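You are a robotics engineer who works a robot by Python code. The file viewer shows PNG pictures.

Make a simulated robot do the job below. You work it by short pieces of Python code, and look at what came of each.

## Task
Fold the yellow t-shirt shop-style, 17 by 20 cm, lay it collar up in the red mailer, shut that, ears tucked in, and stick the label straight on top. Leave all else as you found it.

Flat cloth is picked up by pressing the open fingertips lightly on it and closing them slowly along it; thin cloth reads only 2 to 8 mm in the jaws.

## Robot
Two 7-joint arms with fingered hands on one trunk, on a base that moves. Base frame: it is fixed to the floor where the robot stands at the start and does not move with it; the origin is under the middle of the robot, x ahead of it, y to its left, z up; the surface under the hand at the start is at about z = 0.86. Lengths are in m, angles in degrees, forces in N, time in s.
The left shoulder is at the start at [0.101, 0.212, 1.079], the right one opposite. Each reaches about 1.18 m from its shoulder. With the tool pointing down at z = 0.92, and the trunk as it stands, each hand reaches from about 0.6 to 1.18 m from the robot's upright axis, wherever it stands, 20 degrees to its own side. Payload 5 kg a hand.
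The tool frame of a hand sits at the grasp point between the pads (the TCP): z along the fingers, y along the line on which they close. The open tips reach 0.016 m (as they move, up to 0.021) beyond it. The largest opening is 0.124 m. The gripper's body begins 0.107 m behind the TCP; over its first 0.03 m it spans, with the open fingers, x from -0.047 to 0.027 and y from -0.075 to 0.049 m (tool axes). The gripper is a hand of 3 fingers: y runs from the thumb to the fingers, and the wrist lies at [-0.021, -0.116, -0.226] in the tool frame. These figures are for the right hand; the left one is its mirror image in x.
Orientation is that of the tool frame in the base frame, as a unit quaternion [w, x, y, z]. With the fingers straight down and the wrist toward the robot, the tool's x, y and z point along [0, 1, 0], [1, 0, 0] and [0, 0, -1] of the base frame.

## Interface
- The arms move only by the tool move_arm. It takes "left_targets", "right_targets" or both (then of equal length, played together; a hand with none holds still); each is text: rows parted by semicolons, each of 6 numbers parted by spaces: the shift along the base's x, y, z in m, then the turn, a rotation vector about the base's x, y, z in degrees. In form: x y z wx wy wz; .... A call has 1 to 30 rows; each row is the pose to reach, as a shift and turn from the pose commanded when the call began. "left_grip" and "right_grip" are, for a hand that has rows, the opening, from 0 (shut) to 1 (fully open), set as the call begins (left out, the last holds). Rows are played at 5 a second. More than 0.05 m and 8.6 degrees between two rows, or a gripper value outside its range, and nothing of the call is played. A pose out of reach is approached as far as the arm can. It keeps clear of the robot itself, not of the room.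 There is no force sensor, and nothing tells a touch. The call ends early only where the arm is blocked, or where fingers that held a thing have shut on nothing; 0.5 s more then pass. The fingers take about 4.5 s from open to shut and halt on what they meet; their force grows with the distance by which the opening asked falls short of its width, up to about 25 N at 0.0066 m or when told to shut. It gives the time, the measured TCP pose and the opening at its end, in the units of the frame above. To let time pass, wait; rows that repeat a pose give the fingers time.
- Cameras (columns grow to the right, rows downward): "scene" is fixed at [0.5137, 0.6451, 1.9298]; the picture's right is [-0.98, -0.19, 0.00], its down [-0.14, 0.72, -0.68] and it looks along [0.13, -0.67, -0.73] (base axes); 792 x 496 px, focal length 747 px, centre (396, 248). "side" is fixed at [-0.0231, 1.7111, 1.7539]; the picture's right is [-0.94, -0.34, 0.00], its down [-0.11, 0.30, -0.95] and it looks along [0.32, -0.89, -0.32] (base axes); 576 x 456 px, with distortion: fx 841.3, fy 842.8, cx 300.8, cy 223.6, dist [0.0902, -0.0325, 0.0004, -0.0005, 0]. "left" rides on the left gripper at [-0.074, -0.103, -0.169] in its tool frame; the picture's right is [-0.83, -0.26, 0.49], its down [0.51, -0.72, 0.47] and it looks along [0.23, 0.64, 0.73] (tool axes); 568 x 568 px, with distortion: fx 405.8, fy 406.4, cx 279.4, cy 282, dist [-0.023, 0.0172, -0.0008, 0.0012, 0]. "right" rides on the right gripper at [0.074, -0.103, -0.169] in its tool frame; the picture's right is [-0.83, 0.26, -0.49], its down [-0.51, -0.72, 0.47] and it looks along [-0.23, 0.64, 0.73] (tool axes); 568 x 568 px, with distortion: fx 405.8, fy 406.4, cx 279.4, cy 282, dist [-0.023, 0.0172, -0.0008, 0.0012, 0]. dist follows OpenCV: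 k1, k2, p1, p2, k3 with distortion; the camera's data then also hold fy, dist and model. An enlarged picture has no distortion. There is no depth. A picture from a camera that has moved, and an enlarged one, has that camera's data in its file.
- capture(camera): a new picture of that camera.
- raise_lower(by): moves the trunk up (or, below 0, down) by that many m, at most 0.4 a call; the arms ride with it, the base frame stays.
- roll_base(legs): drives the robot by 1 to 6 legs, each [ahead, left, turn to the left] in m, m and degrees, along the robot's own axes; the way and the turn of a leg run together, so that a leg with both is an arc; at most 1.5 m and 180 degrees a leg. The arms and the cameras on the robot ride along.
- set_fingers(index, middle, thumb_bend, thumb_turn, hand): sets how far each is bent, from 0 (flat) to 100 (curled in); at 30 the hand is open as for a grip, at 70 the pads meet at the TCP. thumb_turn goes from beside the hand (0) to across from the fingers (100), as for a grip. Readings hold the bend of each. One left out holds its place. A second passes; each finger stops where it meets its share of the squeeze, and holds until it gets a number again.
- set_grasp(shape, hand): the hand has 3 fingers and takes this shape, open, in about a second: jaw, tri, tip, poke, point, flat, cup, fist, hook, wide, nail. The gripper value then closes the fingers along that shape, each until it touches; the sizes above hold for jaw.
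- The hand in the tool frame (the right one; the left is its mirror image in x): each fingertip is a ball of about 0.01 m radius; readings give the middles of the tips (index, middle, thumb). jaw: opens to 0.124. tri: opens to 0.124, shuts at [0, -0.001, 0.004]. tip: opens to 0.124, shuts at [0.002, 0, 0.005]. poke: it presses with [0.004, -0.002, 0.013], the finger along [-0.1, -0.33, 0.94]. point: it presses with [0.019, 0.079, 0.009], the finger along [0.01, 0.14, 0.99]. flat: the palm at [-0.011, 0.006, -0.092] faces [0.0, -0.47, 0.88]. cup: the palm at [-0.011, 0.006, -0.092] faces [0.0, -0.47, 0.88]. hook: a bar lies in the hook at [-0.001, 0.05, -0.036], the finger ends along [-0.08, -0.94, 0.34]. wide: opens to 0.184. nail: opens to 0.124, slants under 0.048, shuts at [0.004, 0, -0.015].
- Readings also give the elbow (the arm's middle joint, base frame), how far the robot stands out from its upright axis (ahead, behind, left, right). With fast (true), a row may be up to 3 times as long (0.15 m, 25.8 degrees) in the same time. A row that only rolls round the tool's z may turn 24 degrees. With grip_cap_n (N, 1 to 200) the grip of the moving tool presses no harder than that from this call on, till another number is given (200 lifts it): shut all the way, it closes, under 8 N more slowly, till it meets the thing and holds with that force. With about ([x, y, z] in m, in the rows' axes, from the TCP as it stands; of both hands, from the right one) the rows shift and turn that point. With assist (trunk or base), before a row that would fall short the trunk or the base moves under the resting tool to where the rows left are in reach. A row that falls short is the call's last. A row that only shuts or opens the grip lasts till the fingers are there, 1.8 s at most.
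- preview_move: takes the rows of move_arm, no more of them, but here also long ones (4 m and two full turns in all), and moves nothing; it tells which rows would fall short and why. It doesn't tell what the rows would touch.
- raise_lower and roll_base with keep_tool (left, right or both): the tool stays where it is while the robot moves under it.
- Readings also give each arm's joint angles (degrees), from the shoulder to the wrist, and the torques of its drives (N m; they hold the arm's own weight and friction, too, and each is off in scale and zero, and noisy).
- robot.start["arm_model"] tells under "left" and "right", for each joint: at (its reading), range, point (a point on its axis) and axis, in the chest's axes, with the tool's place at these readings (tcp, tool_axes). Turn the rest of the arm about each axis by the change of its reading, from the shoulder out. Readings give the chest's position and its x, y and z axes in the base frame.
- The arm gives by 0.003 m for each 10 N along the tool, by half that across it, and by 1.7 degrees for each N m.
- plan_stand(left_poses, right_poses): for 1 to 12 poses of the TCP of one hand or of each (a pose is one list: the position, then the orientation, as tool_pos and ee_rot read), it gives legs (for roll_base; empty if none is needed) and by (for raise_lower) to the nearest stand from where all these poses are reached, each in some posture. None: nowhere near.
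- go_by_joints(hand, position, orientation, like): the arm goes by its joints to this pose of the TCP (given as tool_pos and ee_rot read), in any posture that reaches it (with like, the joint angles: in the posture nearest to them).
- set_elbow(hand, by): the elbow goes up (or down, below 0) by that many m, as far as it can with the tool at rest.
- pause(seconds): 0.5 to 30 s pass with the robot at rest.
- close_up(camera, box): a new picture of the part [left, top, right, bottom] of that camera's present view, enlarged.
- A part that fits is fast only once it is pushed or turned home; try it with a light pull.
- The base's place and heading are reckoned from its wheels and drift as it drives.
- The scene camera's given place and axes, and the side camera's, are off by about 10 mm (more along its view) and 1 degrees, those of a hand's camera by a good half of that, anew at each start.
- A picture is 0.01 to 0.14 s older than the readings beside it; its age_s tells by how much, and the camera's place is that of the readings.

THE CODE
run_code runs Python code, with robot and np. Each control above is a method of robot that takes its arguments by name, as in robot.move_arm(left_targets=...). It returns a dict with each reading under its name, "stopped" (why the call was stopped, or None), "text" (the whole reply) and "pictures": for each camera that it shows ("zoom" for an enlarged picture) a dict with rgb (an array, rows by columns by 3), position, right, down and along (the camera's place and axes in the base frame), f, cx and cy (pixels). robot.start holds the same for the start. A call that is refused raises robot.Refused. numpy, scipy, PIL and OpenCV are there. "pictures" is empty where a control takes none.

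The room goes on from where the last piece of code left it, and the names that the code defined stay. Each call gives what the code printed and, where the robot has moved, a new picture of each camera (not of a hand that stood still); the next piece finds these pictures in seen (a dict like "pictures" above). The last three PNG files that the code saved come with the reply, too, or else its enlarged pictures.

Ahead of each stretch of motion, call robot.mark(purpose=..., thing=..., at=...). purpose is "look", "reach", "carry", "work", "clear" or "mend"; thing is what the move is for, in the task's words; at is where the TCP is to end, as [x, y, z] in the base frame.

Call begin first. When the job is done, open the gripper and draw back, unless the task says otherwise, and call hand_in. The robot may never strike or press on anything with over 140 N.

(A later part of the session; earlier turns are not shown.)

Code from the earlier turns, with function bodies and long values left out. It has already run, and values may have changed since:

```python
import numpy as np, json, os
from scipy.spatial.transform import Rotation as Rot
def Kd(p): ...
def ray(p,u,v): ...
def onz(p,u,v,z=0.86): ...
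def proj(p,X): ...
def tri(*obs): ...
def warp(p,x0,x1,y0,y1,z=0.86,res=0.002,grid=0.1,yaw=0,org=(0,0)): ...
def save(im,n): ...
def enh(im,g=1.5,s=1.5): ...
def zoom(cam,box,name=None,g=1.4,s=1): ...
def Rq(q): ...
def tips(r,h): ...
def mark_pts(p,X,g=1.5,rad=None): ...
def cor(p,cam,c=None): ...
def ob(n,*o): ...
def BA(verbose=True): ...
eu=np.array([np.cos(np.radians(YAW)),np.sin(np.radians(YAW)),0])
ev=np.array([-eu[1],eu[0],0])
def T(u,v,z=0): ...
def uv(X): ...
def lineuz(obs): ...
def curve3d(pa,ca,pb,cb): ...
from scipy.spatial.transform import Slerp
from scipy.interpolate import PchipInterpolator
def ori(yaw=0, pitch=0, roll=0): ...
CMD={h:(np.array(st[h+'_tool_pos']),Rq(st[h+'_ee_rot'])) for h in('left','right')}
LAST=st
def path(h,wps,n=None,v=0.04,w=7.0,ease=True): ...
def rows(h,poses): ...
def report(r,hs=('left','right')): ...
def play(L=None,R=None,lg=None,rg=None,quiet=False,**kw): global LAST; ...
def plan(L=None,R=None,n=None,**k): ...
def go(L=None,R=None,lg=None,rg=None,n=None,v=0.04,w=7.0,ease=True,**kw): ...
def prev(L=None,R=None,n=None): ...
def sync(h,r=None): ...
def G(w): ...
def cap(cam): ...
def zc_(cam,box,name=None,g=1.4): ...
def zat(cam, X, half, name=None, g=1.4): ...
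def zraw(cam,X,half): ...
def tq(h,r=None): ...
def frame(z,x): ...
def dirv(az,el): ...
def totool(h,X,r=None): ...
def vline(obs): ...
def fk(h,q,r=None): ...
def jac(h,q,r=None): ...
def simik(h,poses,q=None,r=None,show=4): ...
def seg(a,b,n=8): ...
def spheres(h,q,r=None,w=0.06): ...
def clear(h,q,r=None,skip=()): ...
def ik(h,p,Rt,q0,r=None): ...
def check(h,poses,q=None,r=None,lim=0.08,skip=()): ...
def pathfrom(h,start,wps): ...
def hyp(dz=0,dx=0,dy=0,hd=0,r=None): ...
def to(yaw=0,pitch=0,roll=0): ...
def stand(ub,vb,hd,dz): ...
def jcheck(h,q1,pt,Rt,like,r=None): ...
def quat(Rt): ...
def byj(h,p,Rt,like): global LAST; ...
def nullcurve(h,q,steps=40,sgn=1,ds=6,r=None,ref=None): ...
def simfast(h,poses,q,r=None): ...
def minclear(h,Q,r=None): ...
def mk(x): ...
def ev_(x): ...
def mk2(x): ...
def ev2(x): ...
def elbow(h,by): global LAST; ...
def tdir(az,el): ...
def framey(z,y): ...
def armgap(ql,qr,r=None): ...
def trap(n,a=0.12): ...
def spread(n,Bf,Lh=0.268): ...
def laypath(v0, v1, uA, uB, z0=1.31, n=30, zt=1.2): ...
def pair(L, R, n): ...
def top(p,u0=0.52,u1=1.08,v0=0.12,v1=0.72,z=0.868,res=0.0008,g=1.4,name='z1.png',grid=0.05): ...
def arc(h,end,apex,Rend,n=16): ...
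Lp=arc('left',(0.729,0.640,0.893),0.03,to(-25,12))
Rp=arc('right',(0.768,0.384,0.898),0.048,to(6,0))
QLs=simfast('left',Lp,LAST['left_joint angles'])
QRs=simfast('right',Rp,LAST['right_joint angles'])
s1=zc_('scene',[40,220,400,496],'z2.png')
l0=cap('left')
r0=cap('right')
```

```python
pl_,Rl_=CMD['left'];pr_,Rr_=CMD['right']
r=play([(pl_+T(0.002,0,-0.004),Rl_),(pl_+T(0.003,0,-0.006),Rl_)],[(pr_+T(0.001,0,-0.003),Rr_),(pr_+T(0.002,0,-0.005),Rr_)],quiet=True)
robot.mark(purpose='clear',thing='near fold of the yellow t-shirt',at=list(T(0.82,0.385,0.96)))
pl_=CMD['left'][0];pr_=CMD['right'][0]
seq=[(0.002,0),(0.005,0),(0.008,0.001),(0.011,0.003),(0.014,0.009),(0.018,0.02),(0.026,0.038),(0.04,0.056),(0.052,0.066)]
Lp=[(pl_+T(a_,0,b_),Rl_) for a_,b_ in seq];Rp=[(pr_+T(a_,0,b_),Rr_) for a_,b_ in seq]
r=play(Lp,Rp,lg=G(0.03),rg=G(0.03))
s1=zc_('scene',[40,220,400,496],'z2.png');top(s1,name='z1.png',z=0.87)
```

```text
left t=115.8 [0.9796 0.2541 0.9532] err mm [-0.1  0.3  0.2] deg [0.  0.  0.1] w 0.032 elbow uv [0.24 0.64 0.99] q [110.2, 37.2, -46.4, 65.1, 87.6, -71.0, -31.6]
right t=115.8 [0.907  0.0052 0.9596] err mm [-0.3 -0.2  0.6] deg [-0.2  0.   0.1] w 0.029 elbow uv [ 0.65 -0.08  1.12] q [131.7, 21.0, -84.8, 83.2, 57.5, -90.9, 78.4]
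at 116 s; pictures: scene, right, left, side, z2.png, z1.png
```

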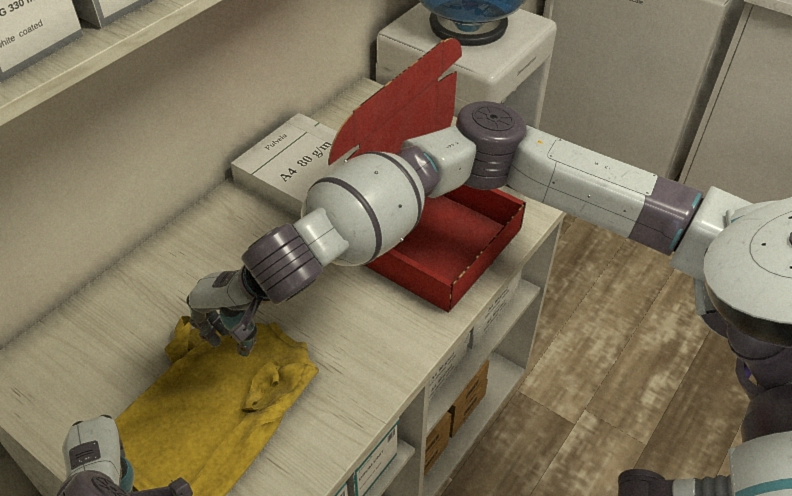

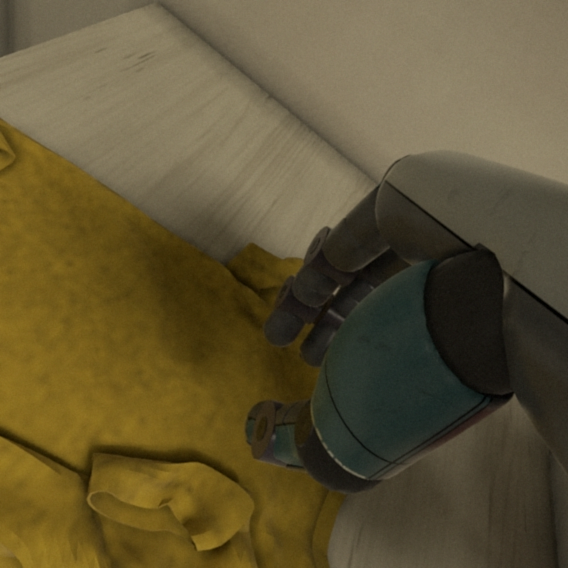

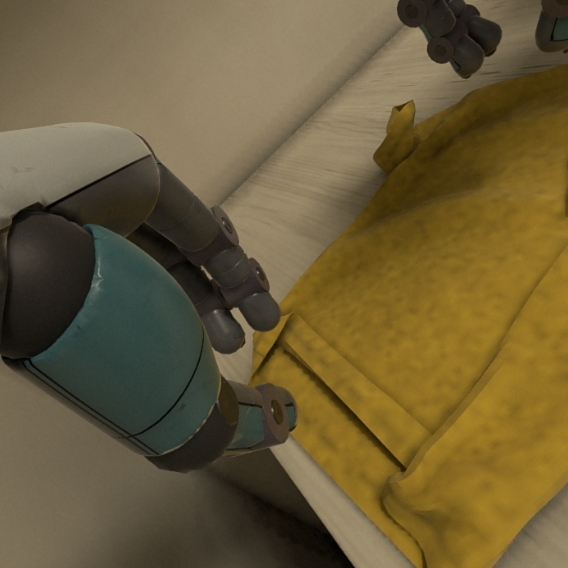

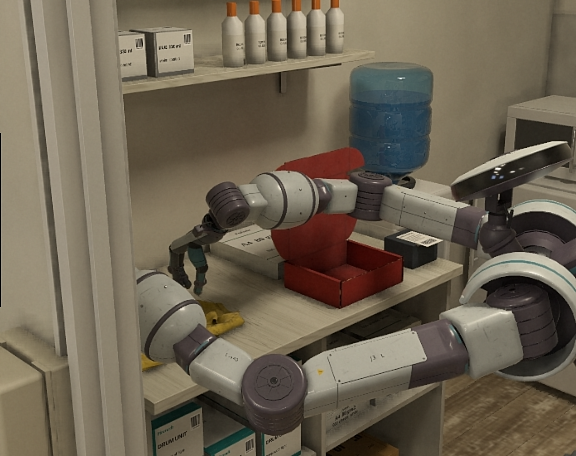

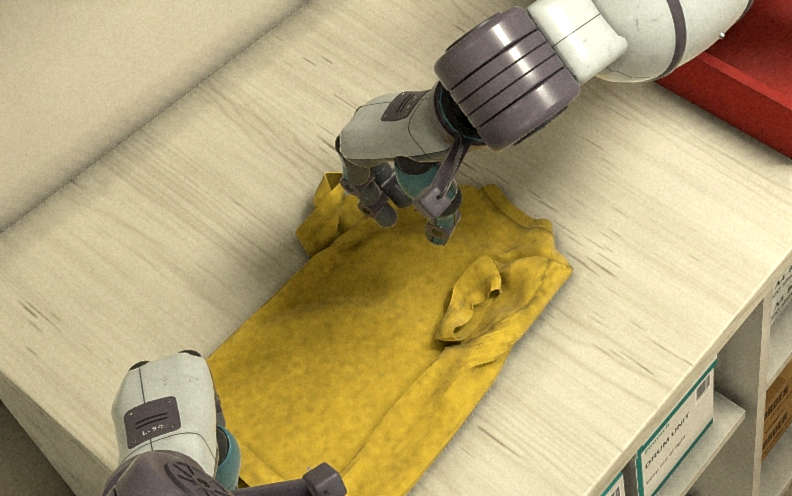

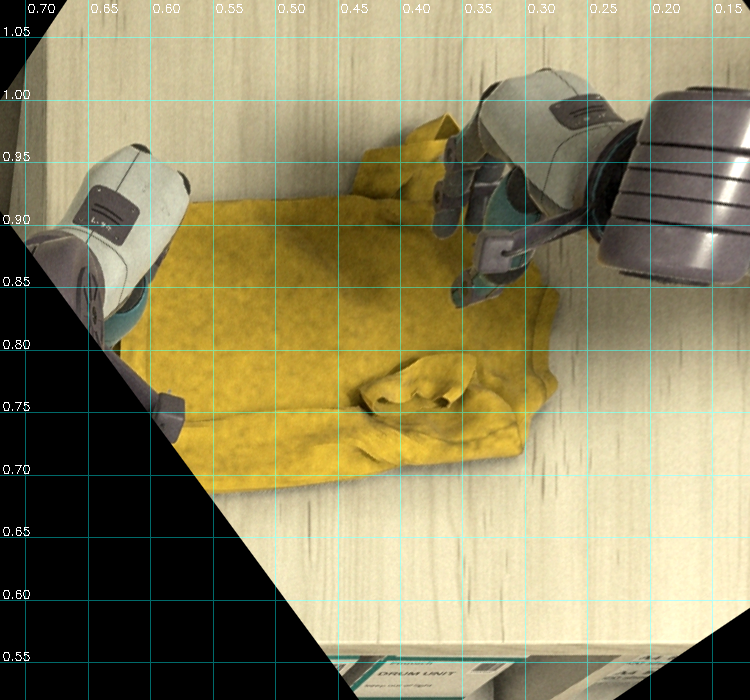

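```python
e1=zc_('scene',[150,300,246,360],'z1.png',g=1.6);e2=zc_('left',[345,85,445,185],'z2.png',g=1.9)
e3=zc_('side',[175,290,255,350],'z3.png',g=1.7);e4=zc_('scene',[220,350,332,420],None);e5=zc_('right',[70,420,270,568],None);e6=zc_('left',[230,280,350,400],None)
```

```text
at 116 s; pictures: z1.png, z2.png, z3.png
```

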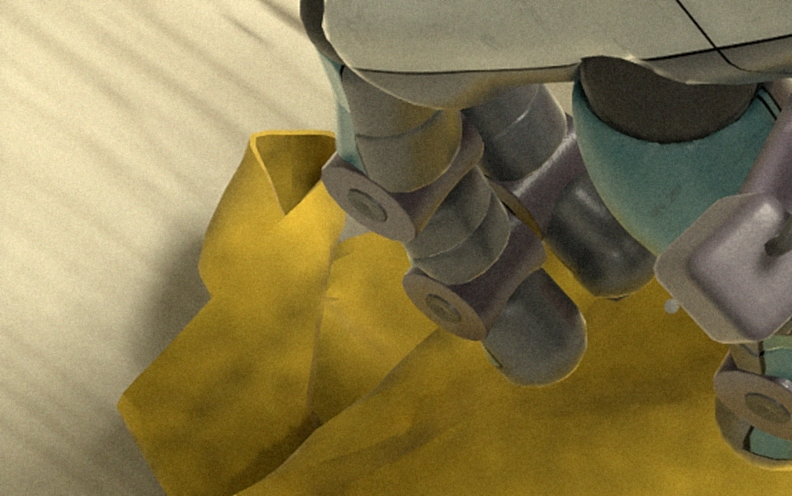

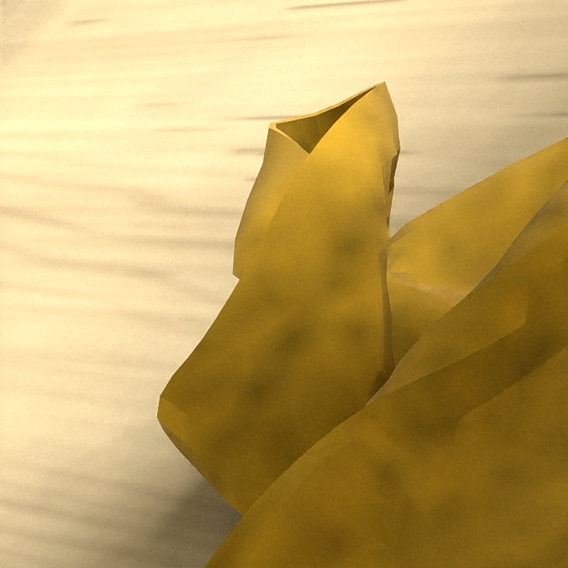

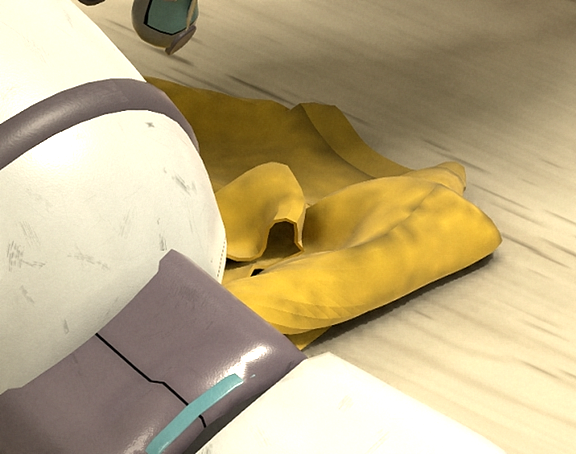

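```python
save(enh(e4['rgb'],1.6,1),'z1.png');save(enh(e5['rgb'],1.9,1),'z2.png');save(enh(e6['rgb'],1.9,1),'z3.png')
```

```text
at 116 s; pictures: z1.png, z2.png, z3.png
```

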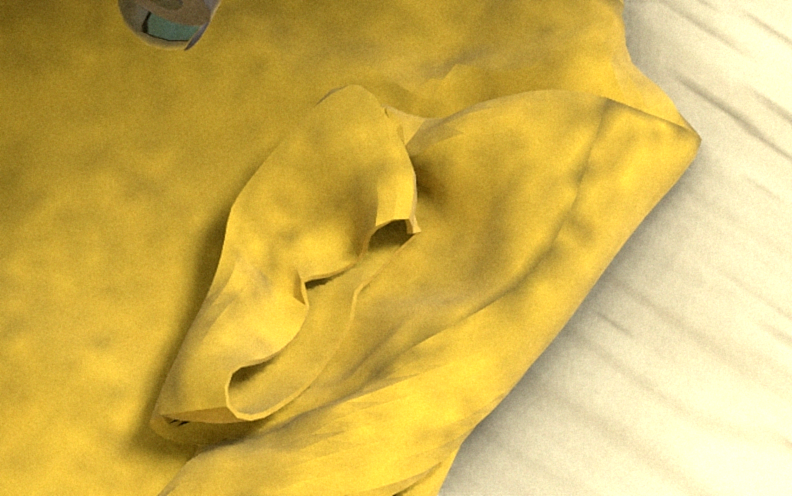

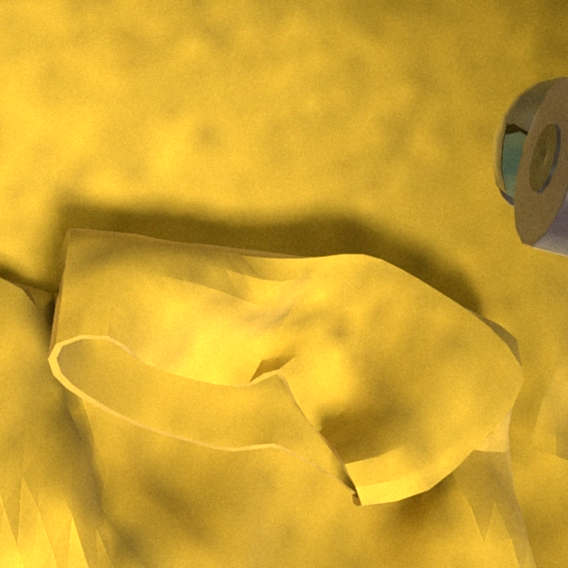

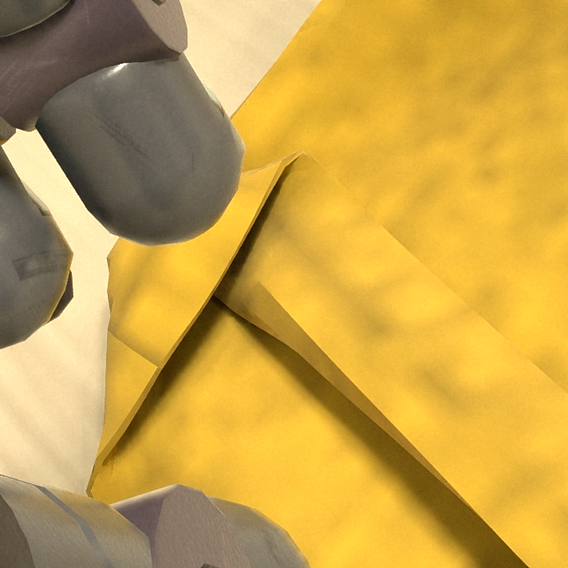

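```python
def tt(n,*o): X,e=tri(*o);print(n,uv(X),e);return uv(X)
tt('far tip a',(e1,252,134),(e2,270,125));tt('far tip b',(e1,335,133),(e2,385,83));tt('far V',(e1,284,217),(e2,308,152));tt('far notch',(e1,210,297),(e2,239,278));tt('far corner',(e1,118,405),(e2,158,410));tt('far root',(e1,315,428),(e2,385,385))
tt('cuff corner',(e4,417,232),(e3,301,249));tt('cuff top',(e4,350,86),(e3,275,163));tt('cuff corner r',(e4,417,232),(e5,358,503));tt('cuff left',(e4,226,400),(e5,50,358));tt('cuff fold left',(e4,160,415),(e5,70,231));tt('cuff mid',(e4,300,282),(e5,275,375))
tt('shoulder fold',(e4,700,140),(e3,500,238))
for n,px in[('B tri apex',(300,153)),('B hem',(88,492)),('B tri outer',(108,260)),('side',(235,118)),('side2',(320,2))]: print(n,uv(onz(e6,*px,0.872)))
```

```text
far tip a [0.9666 0.372  0.8974] [0.0027, 0.0027]
far tip b [0.9518 0.3605 0.8966] [0.0042, 0.0042]
far V [0.9417 0.3857 0.9026] [0.0019, 0.0019]
far notch [0.9463 0.4047 0.8921] [0.002, 0.002]
far corner [0.9444 0.432  0.8869] [0.0027, 0.0027]
far root [0.9155 0.4095 0.8766] [0.0013, 0.0013]
cuff corner [0.7507 0.364  0.8755] [0.0001, 0.0001]
cuff top [0.7803 0.3508 0.8941] [0.0006, 0.0006]
cuff corner r [0.7511 0.3617 0.8748] [0.002, 0.002]
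cuff left [0.7451 0.4273 0.8928] [0.0021, 0.0021]
cuff fold left [0.7647 0.4345 0.8756] [0.0002, 0.0002]
cuff mid [0.7625 0.3882 0.876 ] [0.0022, 0.0022]
shoulder fold [0.7167 0.3032 0.8705] [0.0, 0.0]
B tri apex [0.8897 0.5944 0.872 ]
B hem [0.8707 0.6598 0.872 ]
B tri outer [0.9084 0.6309 0.872 ]
side [0.9097 0.5964 0.872 ]
side2 [0.915  0.5694 0.872 ]
at 116 s; pictures: none, as the robot has not moved
```

```python
for yl in(0,8):
    L=[(T(0.87,0.615,0.935),to(yl-8,5)),(T(0.903,0.607,0.90),to(yl,0)),(T(0.903,0.607,0.877),to(yl,0))]
    check('left',plan(L)[0]);prev(L)
for yr,pt in((-10,10),(-20,15),(-25,10)):
    R=[(T(0.93,0.382,0.95),to(yr*0.8,pt*0.8)),(T(0.962,0.378,0.925),to(yr,pt)),(T(0.962,0.378,0.893),to(yr,pt)),(T(0.995,0.36,0.90),to(yr,pt+5))]
    check('right',plan(R=R)[1])
```

```text
left q [117.  21. -59.  45.  67. -66.  -6.] err 0.000 margin 42 (J4) {'table': (0.067, 'finger')}
every row is in reach
left fingertips at the last pose, as now bent (base frame): [[1.093, 0.156, 0.873], [1.103, 0.177, 0.873], [1.05, 0.185, 0.874]]
left q [117.  21. -60.  48.  62. -66.   5.] err 0.000 margin 44 (J2) {'table': (0.067, 'finger')}
every row is in reach
left fingertips at the last pose, as now bent (base frame): [[1.095, 0.158, 0.873], [1.102, 0.181, 0.873], [1.049, 0.182, 0.874]]
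right q [129.  15. -93.  62.  41. -82.  85.] err 0.000 margin 24 (J6) {'lid': (-0.004, 'fore'), 'box': (0.076, 'elbow'), 'lid2': (0.011, 'fore')}
right q [129.  11. -96.  58.  38. -89.  93.] err 0.000 margin 20 (J6) {'lid': (0.018, 'fore'), 'box': (0.077, 'elbow'), 'lid2': (0.042, 'fore')}
right q [129.   8. -95.  51.  43. -91.  93.] err 0.000 margin 19 (J6) {'lid': (0.023, 'fore'), 'box': (0.078, 'elbow'), 'lid2': (0.043, 'fore')}
at 116 s; pictures: scene, side
```

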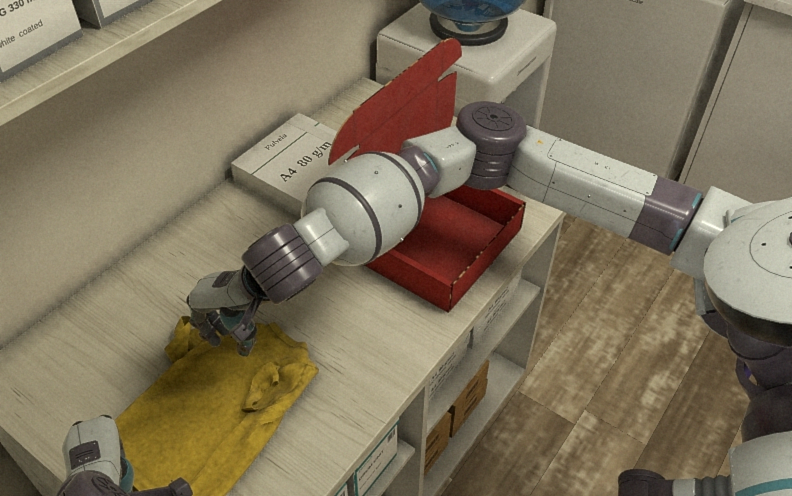

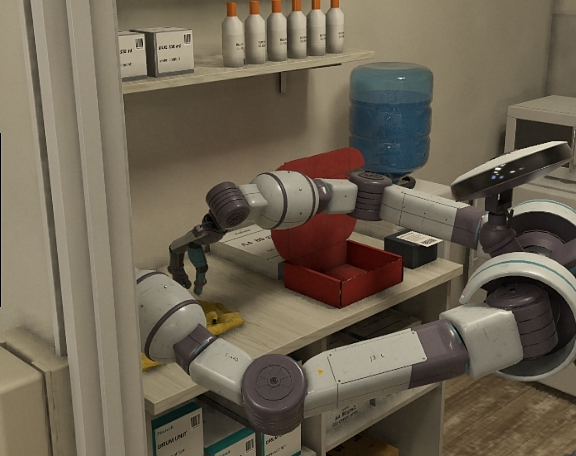

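```python
robot.mark(purpose='reach',thing='far hem corner and far sleeve of the yellow t-shirt',at=list(T(0.958,0.369,0.898)))
RLg=to(0,0);RRg=to(-22,8)
L=[(T(0.87,0.615,0.935),to(-6,4)),(T(0.898,0.609,0.90),RLg),(T(0.898,0.609,0.877),RLg)]
R=[(T(0.925,0.378,0.955),to(-18,6)),(T(0.958,0.369,0.928),RRg),(T(0.958,0.369,0.898),RRg)]
Lp,Rp=plan(L,R,n=13);check('right',Rp)
r=play(Lp,Rp,lg=G(0.03),rg=G(0.04))
zat('scene',T(0.955,0.375,0.895),0.08,'z1.png',g=1.6);zat('right',T(0.955,0.375,0.895),0.06,'z2.png',g=1.9);zat('left',T(0.9,0.61,0.87),0.06,'z3.png',g=1.9);
```

```text
right q [129.  11. -91.  57.  47. -92.  91.] err 0.000 margin 19 (J6) {'lid': (0.018, 'fore'), 'lid2': (0.041, 'fore')}
left t=119.0 [1.0705 0.1776 0.8776] err mm [ 0.2 -0.4  0.6] deg [-0.1  0.1 -0.1] w 0.032 elbow uv [0.35 0.55 1.02] q [116.5, 21.1, -57.9, 45.8, 66.8, -66.3, -6.2]
right t=119.0 [ 1.0242 -0.0647  0.8985] err mm [-0.3  0.4  0.5] deg [-0.4  0.2  0.2] w 0.0373 elbow uv [0.63 0.   1.1 ] q [128.7, 10.7, -90.8, 56.8, 47.0, -92.6, 90.9]
at 119 s; pictures: scene, right, left, side, z1.png, z2.png, z3.png
```

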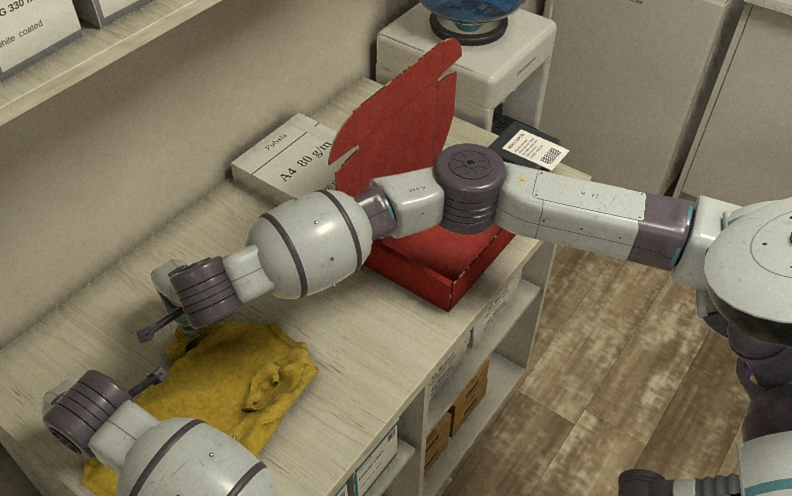

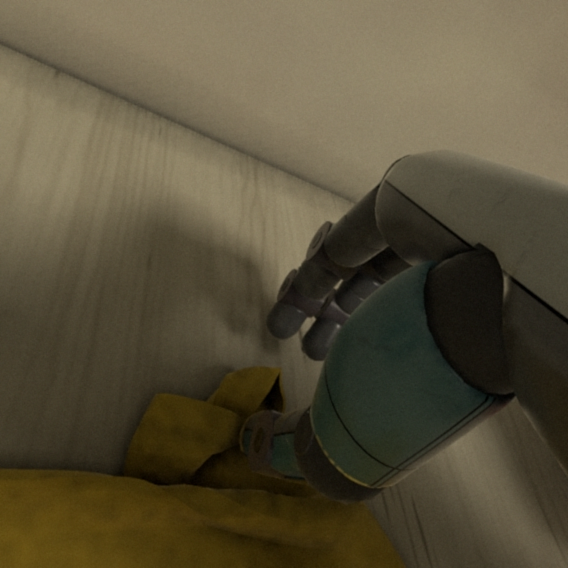

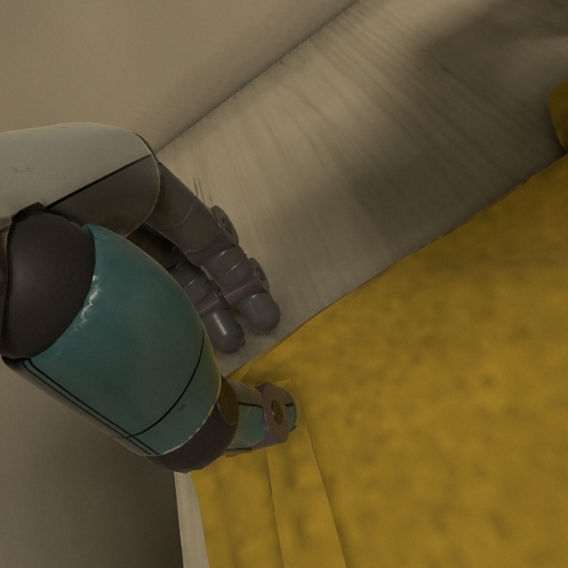

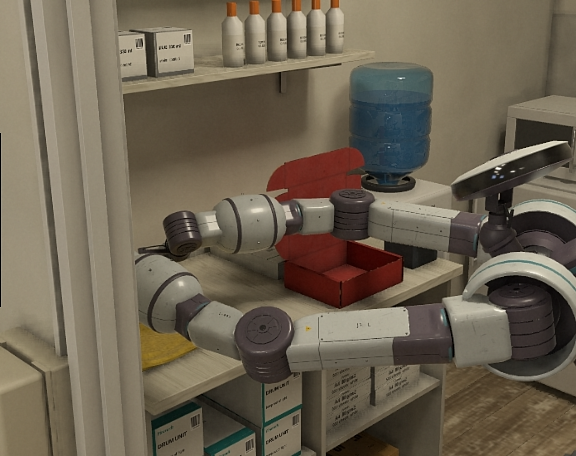

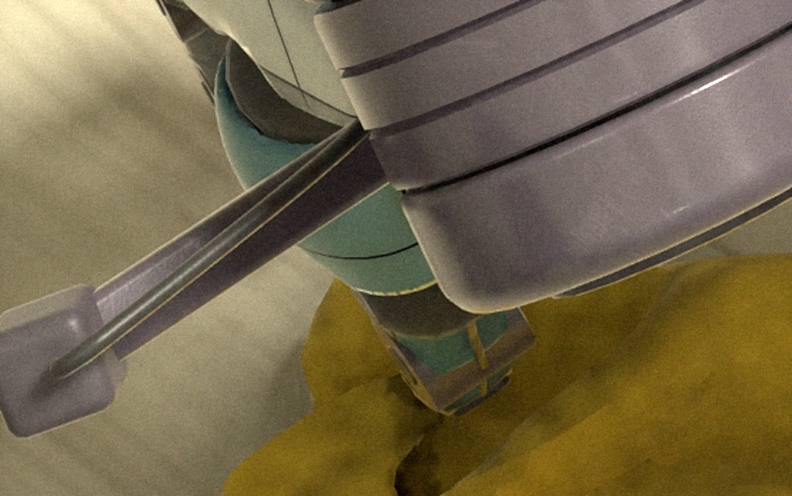

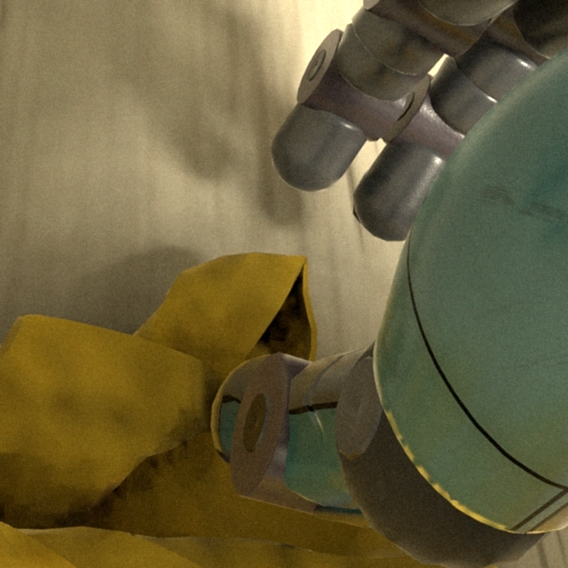

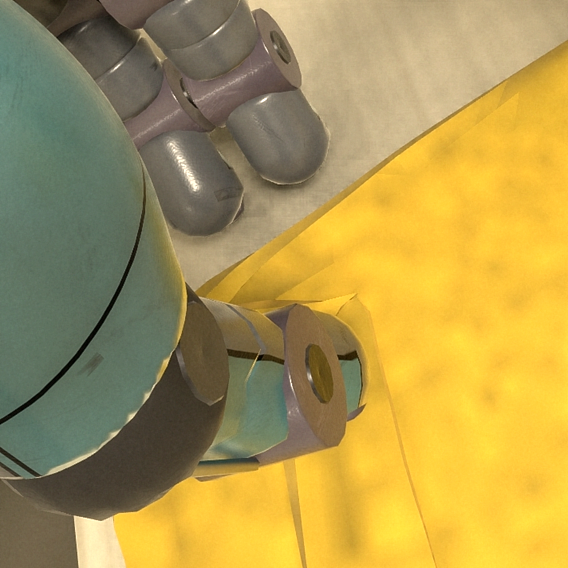

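```python
a=zat('right',T(0.955,0.375,0.895),0.06);b=zat('scene',T(0.955,0.375,0.895),0.08)
for z in(0.875,0.885,0.895):
    print(z,[ (uv(onz(a,*px,z)).round(3)) for px in[(303,258),(245,358),(135,335),(20,317),(316,350)]])
tt('notch',(a,135,335),(b,312,408));tt('corner',(a,20,317),(b,222,490));print(curve3d(b,[(335,280),(303,345)],a,[(135,335),(185,272),(240,255),(303,258)]) @ np.array([list(eu)+[0],list(ev)+[0],[0,0,1,0],[0,0,0,1]]).T)
print([uv(t).round(3) for t in tips(LAST,'right')])
```

```text
0.875 [array([0.973, 0.355, 0.875]), array([0.946, 0.374, 0.875]), array([0.949, 0.401, 0.875]), array([0.95 , 0.425, 0.875]), array([0.95 , 0.355, 0.875])]
0.885 [array([0.968, 0.362, 0.885]), array([0.942, 0.381, 0.885]), array([0.944, 0.405, 0.885]), array([0.946, 0.428, 0.885]), array([0.946, 0.362, 0.885])]
0.895 [array([0.962, 0.37 , 0.895]), array([0.938, 0.387, 0.895]), array([0.94 , 0.41 , 0.895]), array([0.941, 0.431, 0.895]), array([0.941, 0.369, 0.895])]
notch [0.9386 0.412  0.8972] [0.0012, 0.0012]
corner [0.9444 0.4315 0.8875] [0.0023, 0.0023]
[[0.9582 0.3887 0.8971 0.    ]
 [0.9461 0.4062 0.9039 0.    ]]
[array([0.988, 0.366, 0.898]), array([0.979, 0.343, 0.897]), array([0.93 , 0.381, 0.89 ])]
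at 119 s; pictures: 242_zoom.png, 244_zoom.png
```

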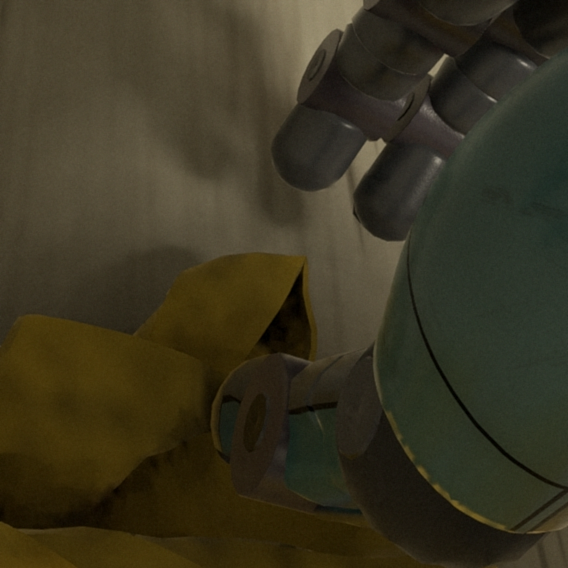

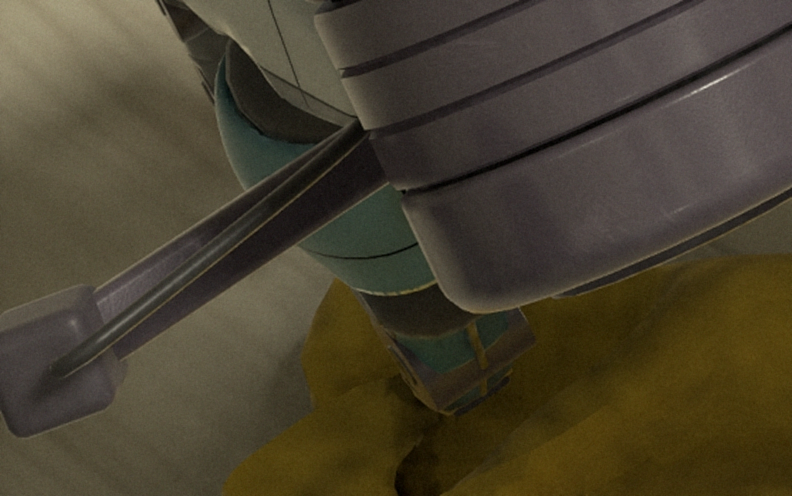

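```python
pl_=CMD['left'][0];pr_=CMD['right'][0]
Lp=[(pl_+T(-0.006*min(1,i/4),0,-0.0015),RLg) for i in range(1,9)]
Rp=[(pr_+T(-0.005,0.012,-0.008)*min(1,i/4),RRg) for i in range(1,9)]
r=play(Lp,Rp,lg=0,rg=0);print(r['left_fingertips'],r['right_fingertips'])
zat('right',T(0.955,0.375,0.895),0.06,'z2.png',g=1.9);zat('left',T(0.9,0.61,0.87),0.06,'z3.png',g=1.9);
```

```text
left t=121.1 [1.0646 0.1803 0.8769] err mm [-0.3 -0.2  1.4] deg [-0.1  0.1 -0.1] w 0.0 elbow uv [0.35 0.56 1.01] q [115.9, 22.3, -57.8, 48.0, 66.6, -66.6, -5.3]
right t=121.1 [ 1.025 -0.052  0.891] err mm [-0.   0.1  1. ] deg [-0.4  0.2  0.2] w 0.0 elbow uv [0.63 0.01 1.09] q [128.1, 9.3, -90.7, 55.5, 46.5, -92.5, 91.2]
[[-0.0091, 0.0082, 0.0056], [0.0167, 0.0065, 0.0064], [0.0007, -0.0111, 0.0049]] [[0.0105, 0.0025, 0.0056], [-0.0147, 0.0007, 0.0037], [0.0003, -0.0108, 0.0044]]
at 121 s; pictures: scene, right, left, side, z2.png, z3.png
```

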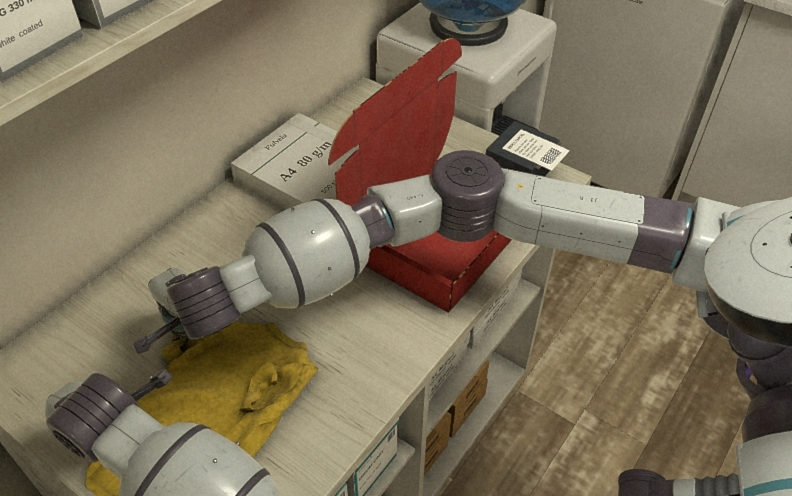

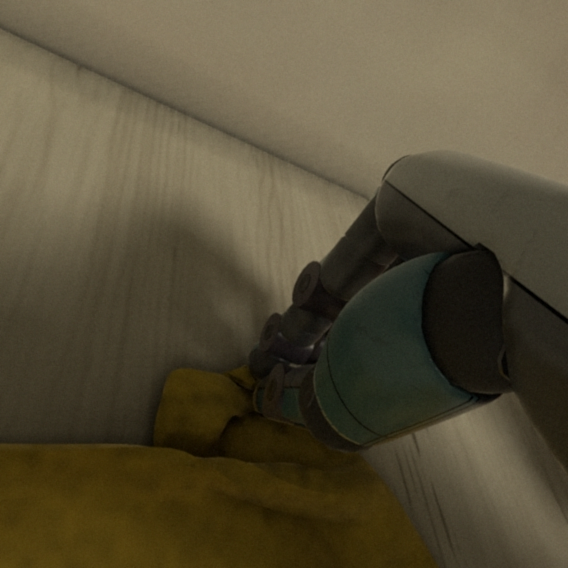

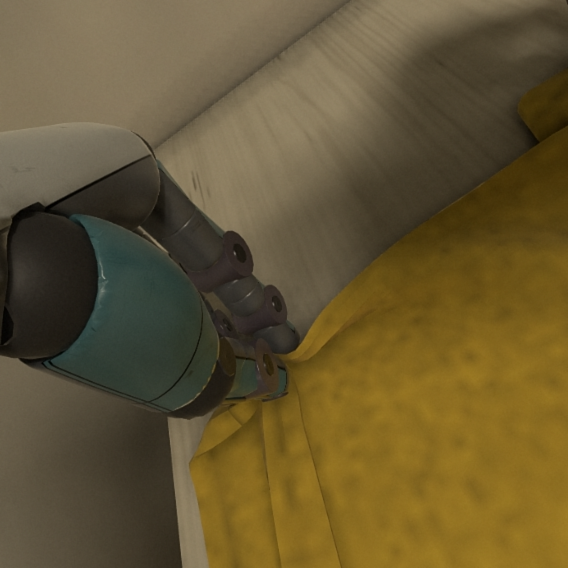

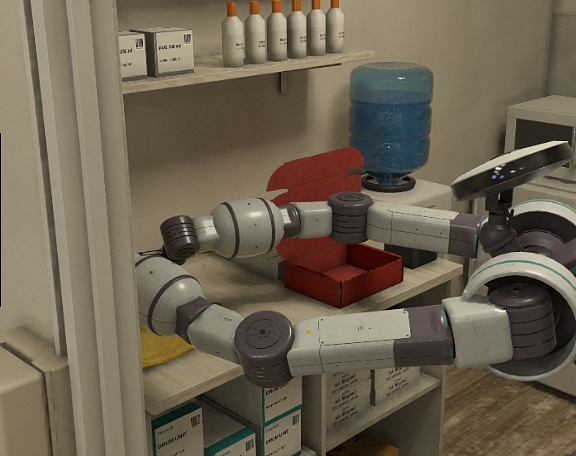

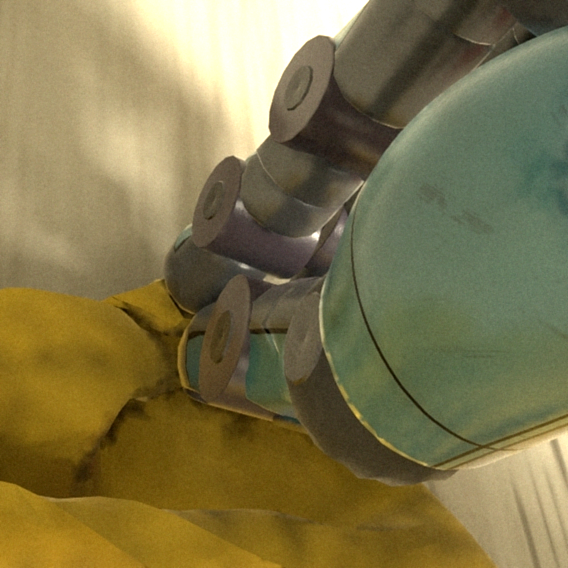

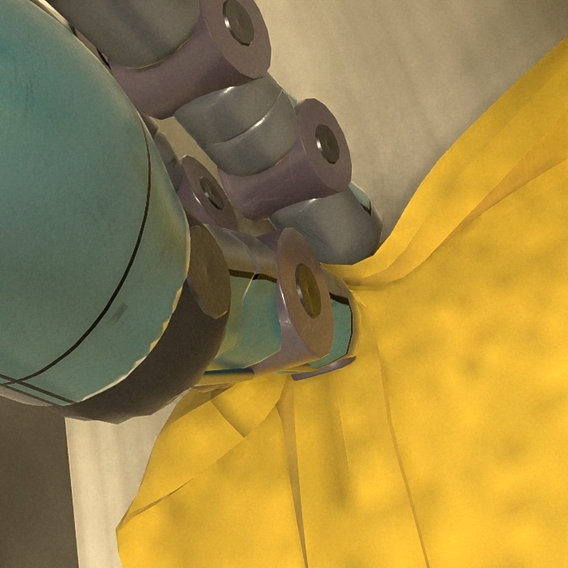

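```python
robot.mark(purpose='work',thing='fold the far side of the yellow t-shirt',at=list(T(0.795,0.358,0.92)))
Lw=[(T(0.892,0.609,0.888),to(0,3)),(T(0.882,0.608,0.902),to(0,10)),(T(0.858,0.607,0.910),to(0,18)),(T(0.838,0.606,0.904),to(0,24)),(T(0.826,0.605,0.896),to(0,28))]
Rw=[(T(0.972,0.368,0.915),to(-22,10)),(T(0.948,0.363,0.955),to(-18,12)),(T(0.885,0.360,0.972),to(-12,16)),(T(0.83,0.358,0.952),to(-6,20)),(T(0.797,0.358,0.922),to(0,22))]
def together(Lw,Rw,n):
    k=len(Lw);t=trap(n)*k;out=[]
    for h,W in(('left',Lw),('right',Rw)):
        pp=PchipInterpolator(np.arange(k+1),np.array([CMD[h][0]]+[p for p,_ in W]))(t);rr=Slerp(np.arange(k+1),Rot.concatenate([CMD[h][1]]+[r for _,r in W]))(t)
        out.append([(pp[i],rr[i]) for i in range(n)])
    return out
Lp,Rp=together(Lw,Rw,20);check('left',Lp);check('right',Rp)
QLs=simfast('left',Lp,LAST['left_joint angles']);QRs=simfast('right',Rp,LAST['right_joint angles']);print(min(armgap(a_,b_) for a_,b_ in zip(QLs,QRs)))
if minclear('right',QRs)>0.008:
    r=play(Lp,Rp)
    s1=zc_('scene',[40,220,400,496],'z2.png');top(s1,name='z1.png',z=0.87)
```

```text
left q [ 99.  42. -50.  84.  57. -43.  10.] err 0.000 margin 45 (J2) {'table': (0.066, 'finger')}
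right q [132.  23. -95. 100.  36. -97.  99.] err 0.000 margin 15 (J6) {'lid': (0.017, 'fore'), 'box': (0.076, 'elbow'), 'lid2': (0.037, 'fore')}
(0.027, 'cam', 'cam')
left t=126.2 [1.0032 0.2044 0.8956] err mm [-0.  -0.1 -0.4] deg [ 0.1 -0.  -0. ] w 0.0 elbow uv [0.19 0.65 0.93] q [99.9, 42.2, -51.9, 84.3, 57.5, -42.0, 10.9]
right t=126.2 [ 0.8733 -0.0083  0.9223] err mm [-0.4 -0.5  0.3] deg [-0.1  0.2 -0.1] w 0.0 elbow uv [ 0.65 -0.1   1.12] q [132.9, 23.1, -96.6, 100.0, 37.3, -97.0, 100.0]
at 126 s; pictures: scene, right, left, side, z2.png, z1.png
```

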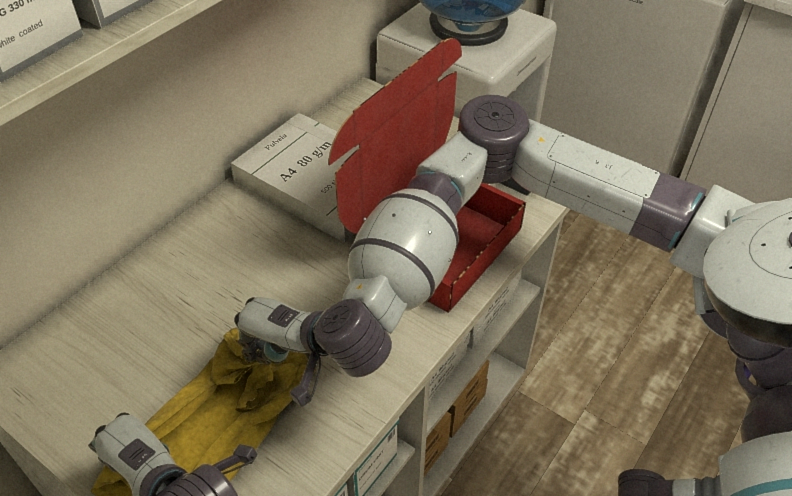

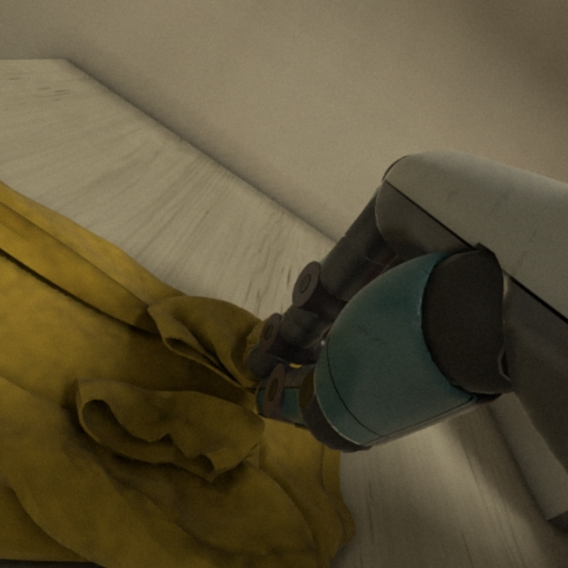

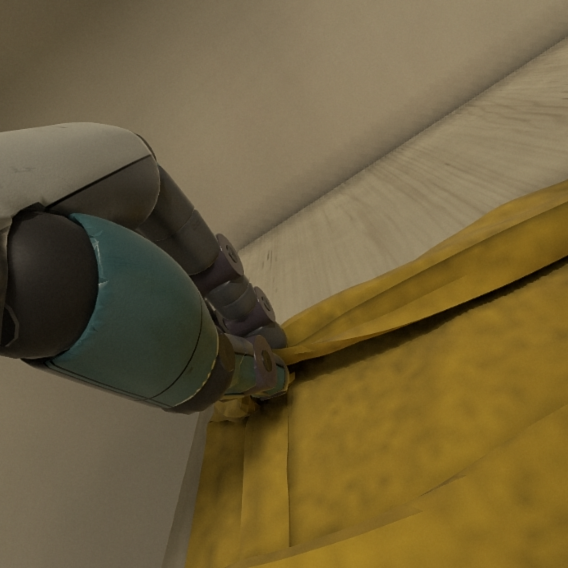

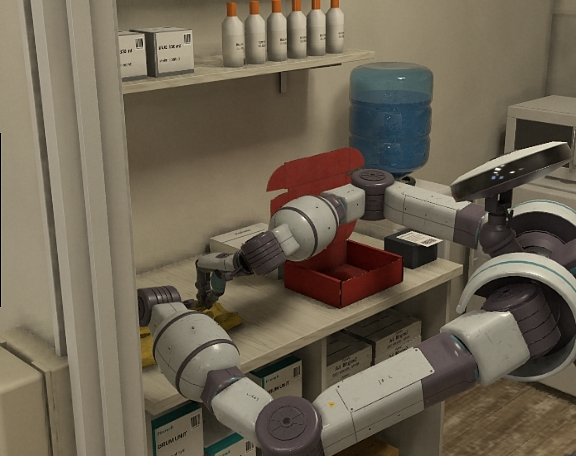

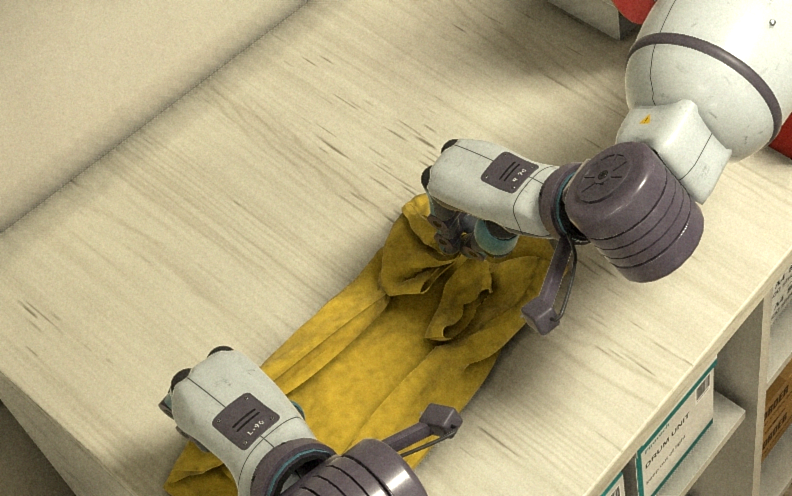

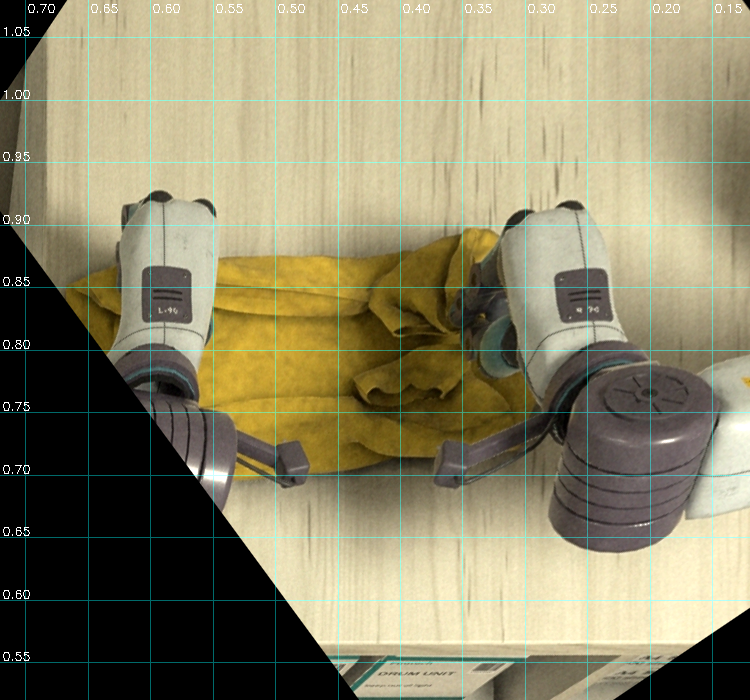

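```python
pl_,Rl_=CMD['left'];pr_,Rr_=CMD['right']
r=go(L=[(T(0.818,0.605,0.888),to(0,30))],R=[(T(0.778,0.360,0.896),to(2,22))],n=5)
robot.mark(purpose='clear',thing='far fold of the yellow t-shirt',at=list(T(0.72,0.33,0.97)))
pl_,Rl_=CMD['left'];pr_,Rr_=CMD['right']
seq=[(0.0,0.002),(0.001,0.005),(0.0,0.008),(-0.005,0.012),(-0.013,0.018),(-0.024,0.03),(-0.036,0.047),(-0.048,0.064),(-0.056,0.076)]
Lp=[(pl_+T(a_,0,b_),Rl_) for a_,b_ in seq];Rp=[(pr_+T(a_,-0.4*max(0,b_-0.02),b_),Rr_) for a_,b_ in seq]
check('right',Rp)
r=play(Lp,Rp,lg=G(0.03),rg=G(0.03))
s1=zc_('scene',[40,220,400,496],'z2.png');top(s1,name='z1.png',z=0.87)
```

```text
left t=128.3 [0.996  0.2075 0.8879] err mm [ 0.  -0.3 -0.1] deg [ 0.2 -0.1 -0.1] w 0.0 elbow uv [0.18 0.65 0.92] q [97.6, 43.4, -51.1, 86.4, 55.7, -39.3, 12.2]
right t=128.3 [0.8569 0.0019 0.8958] err mm [-0.4 -0.1 -0.2] deg [-0.1 -0.1 -0.2] w 0.0 elbow uv [ 0.66 -0.1   1.11] q [130.8, 23.2, -97.2, 102.7, 34.9, -96.9, 101.5]
right q [ 136.   25.  -93.  111.   41. -105.  102.] err 0.000 margin 10 (J6) {'lid': (0.075, 'elbow'), 'lid2': (0.075, 'elbow')}
left t=130.6 [0.9449 0.2309 0.9641] err mm [-0.2 -0.3  0.1] deg [ 0.2 -0.1  0.1] w 0.0314 elbow uv [0.13 0.68 0.95] q [100.0, 49.8, -48.8, 95.5, 58.6, -45.5, 15.5]
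right t=130.6 [0.7965 0.0045 0.9722] err mm [-0.5 -0.5  0.2] deg [ 0.1 -0.1 -0.1] w 0.0304 elbow uv [ 0.65 -0.12  1.15] q [135.8, 24.7, -92.9, 111.0, 41.0, -104.8, 101.8]
at 131 s; pictures: scene, right, left, side, z2.png, z1.png
```

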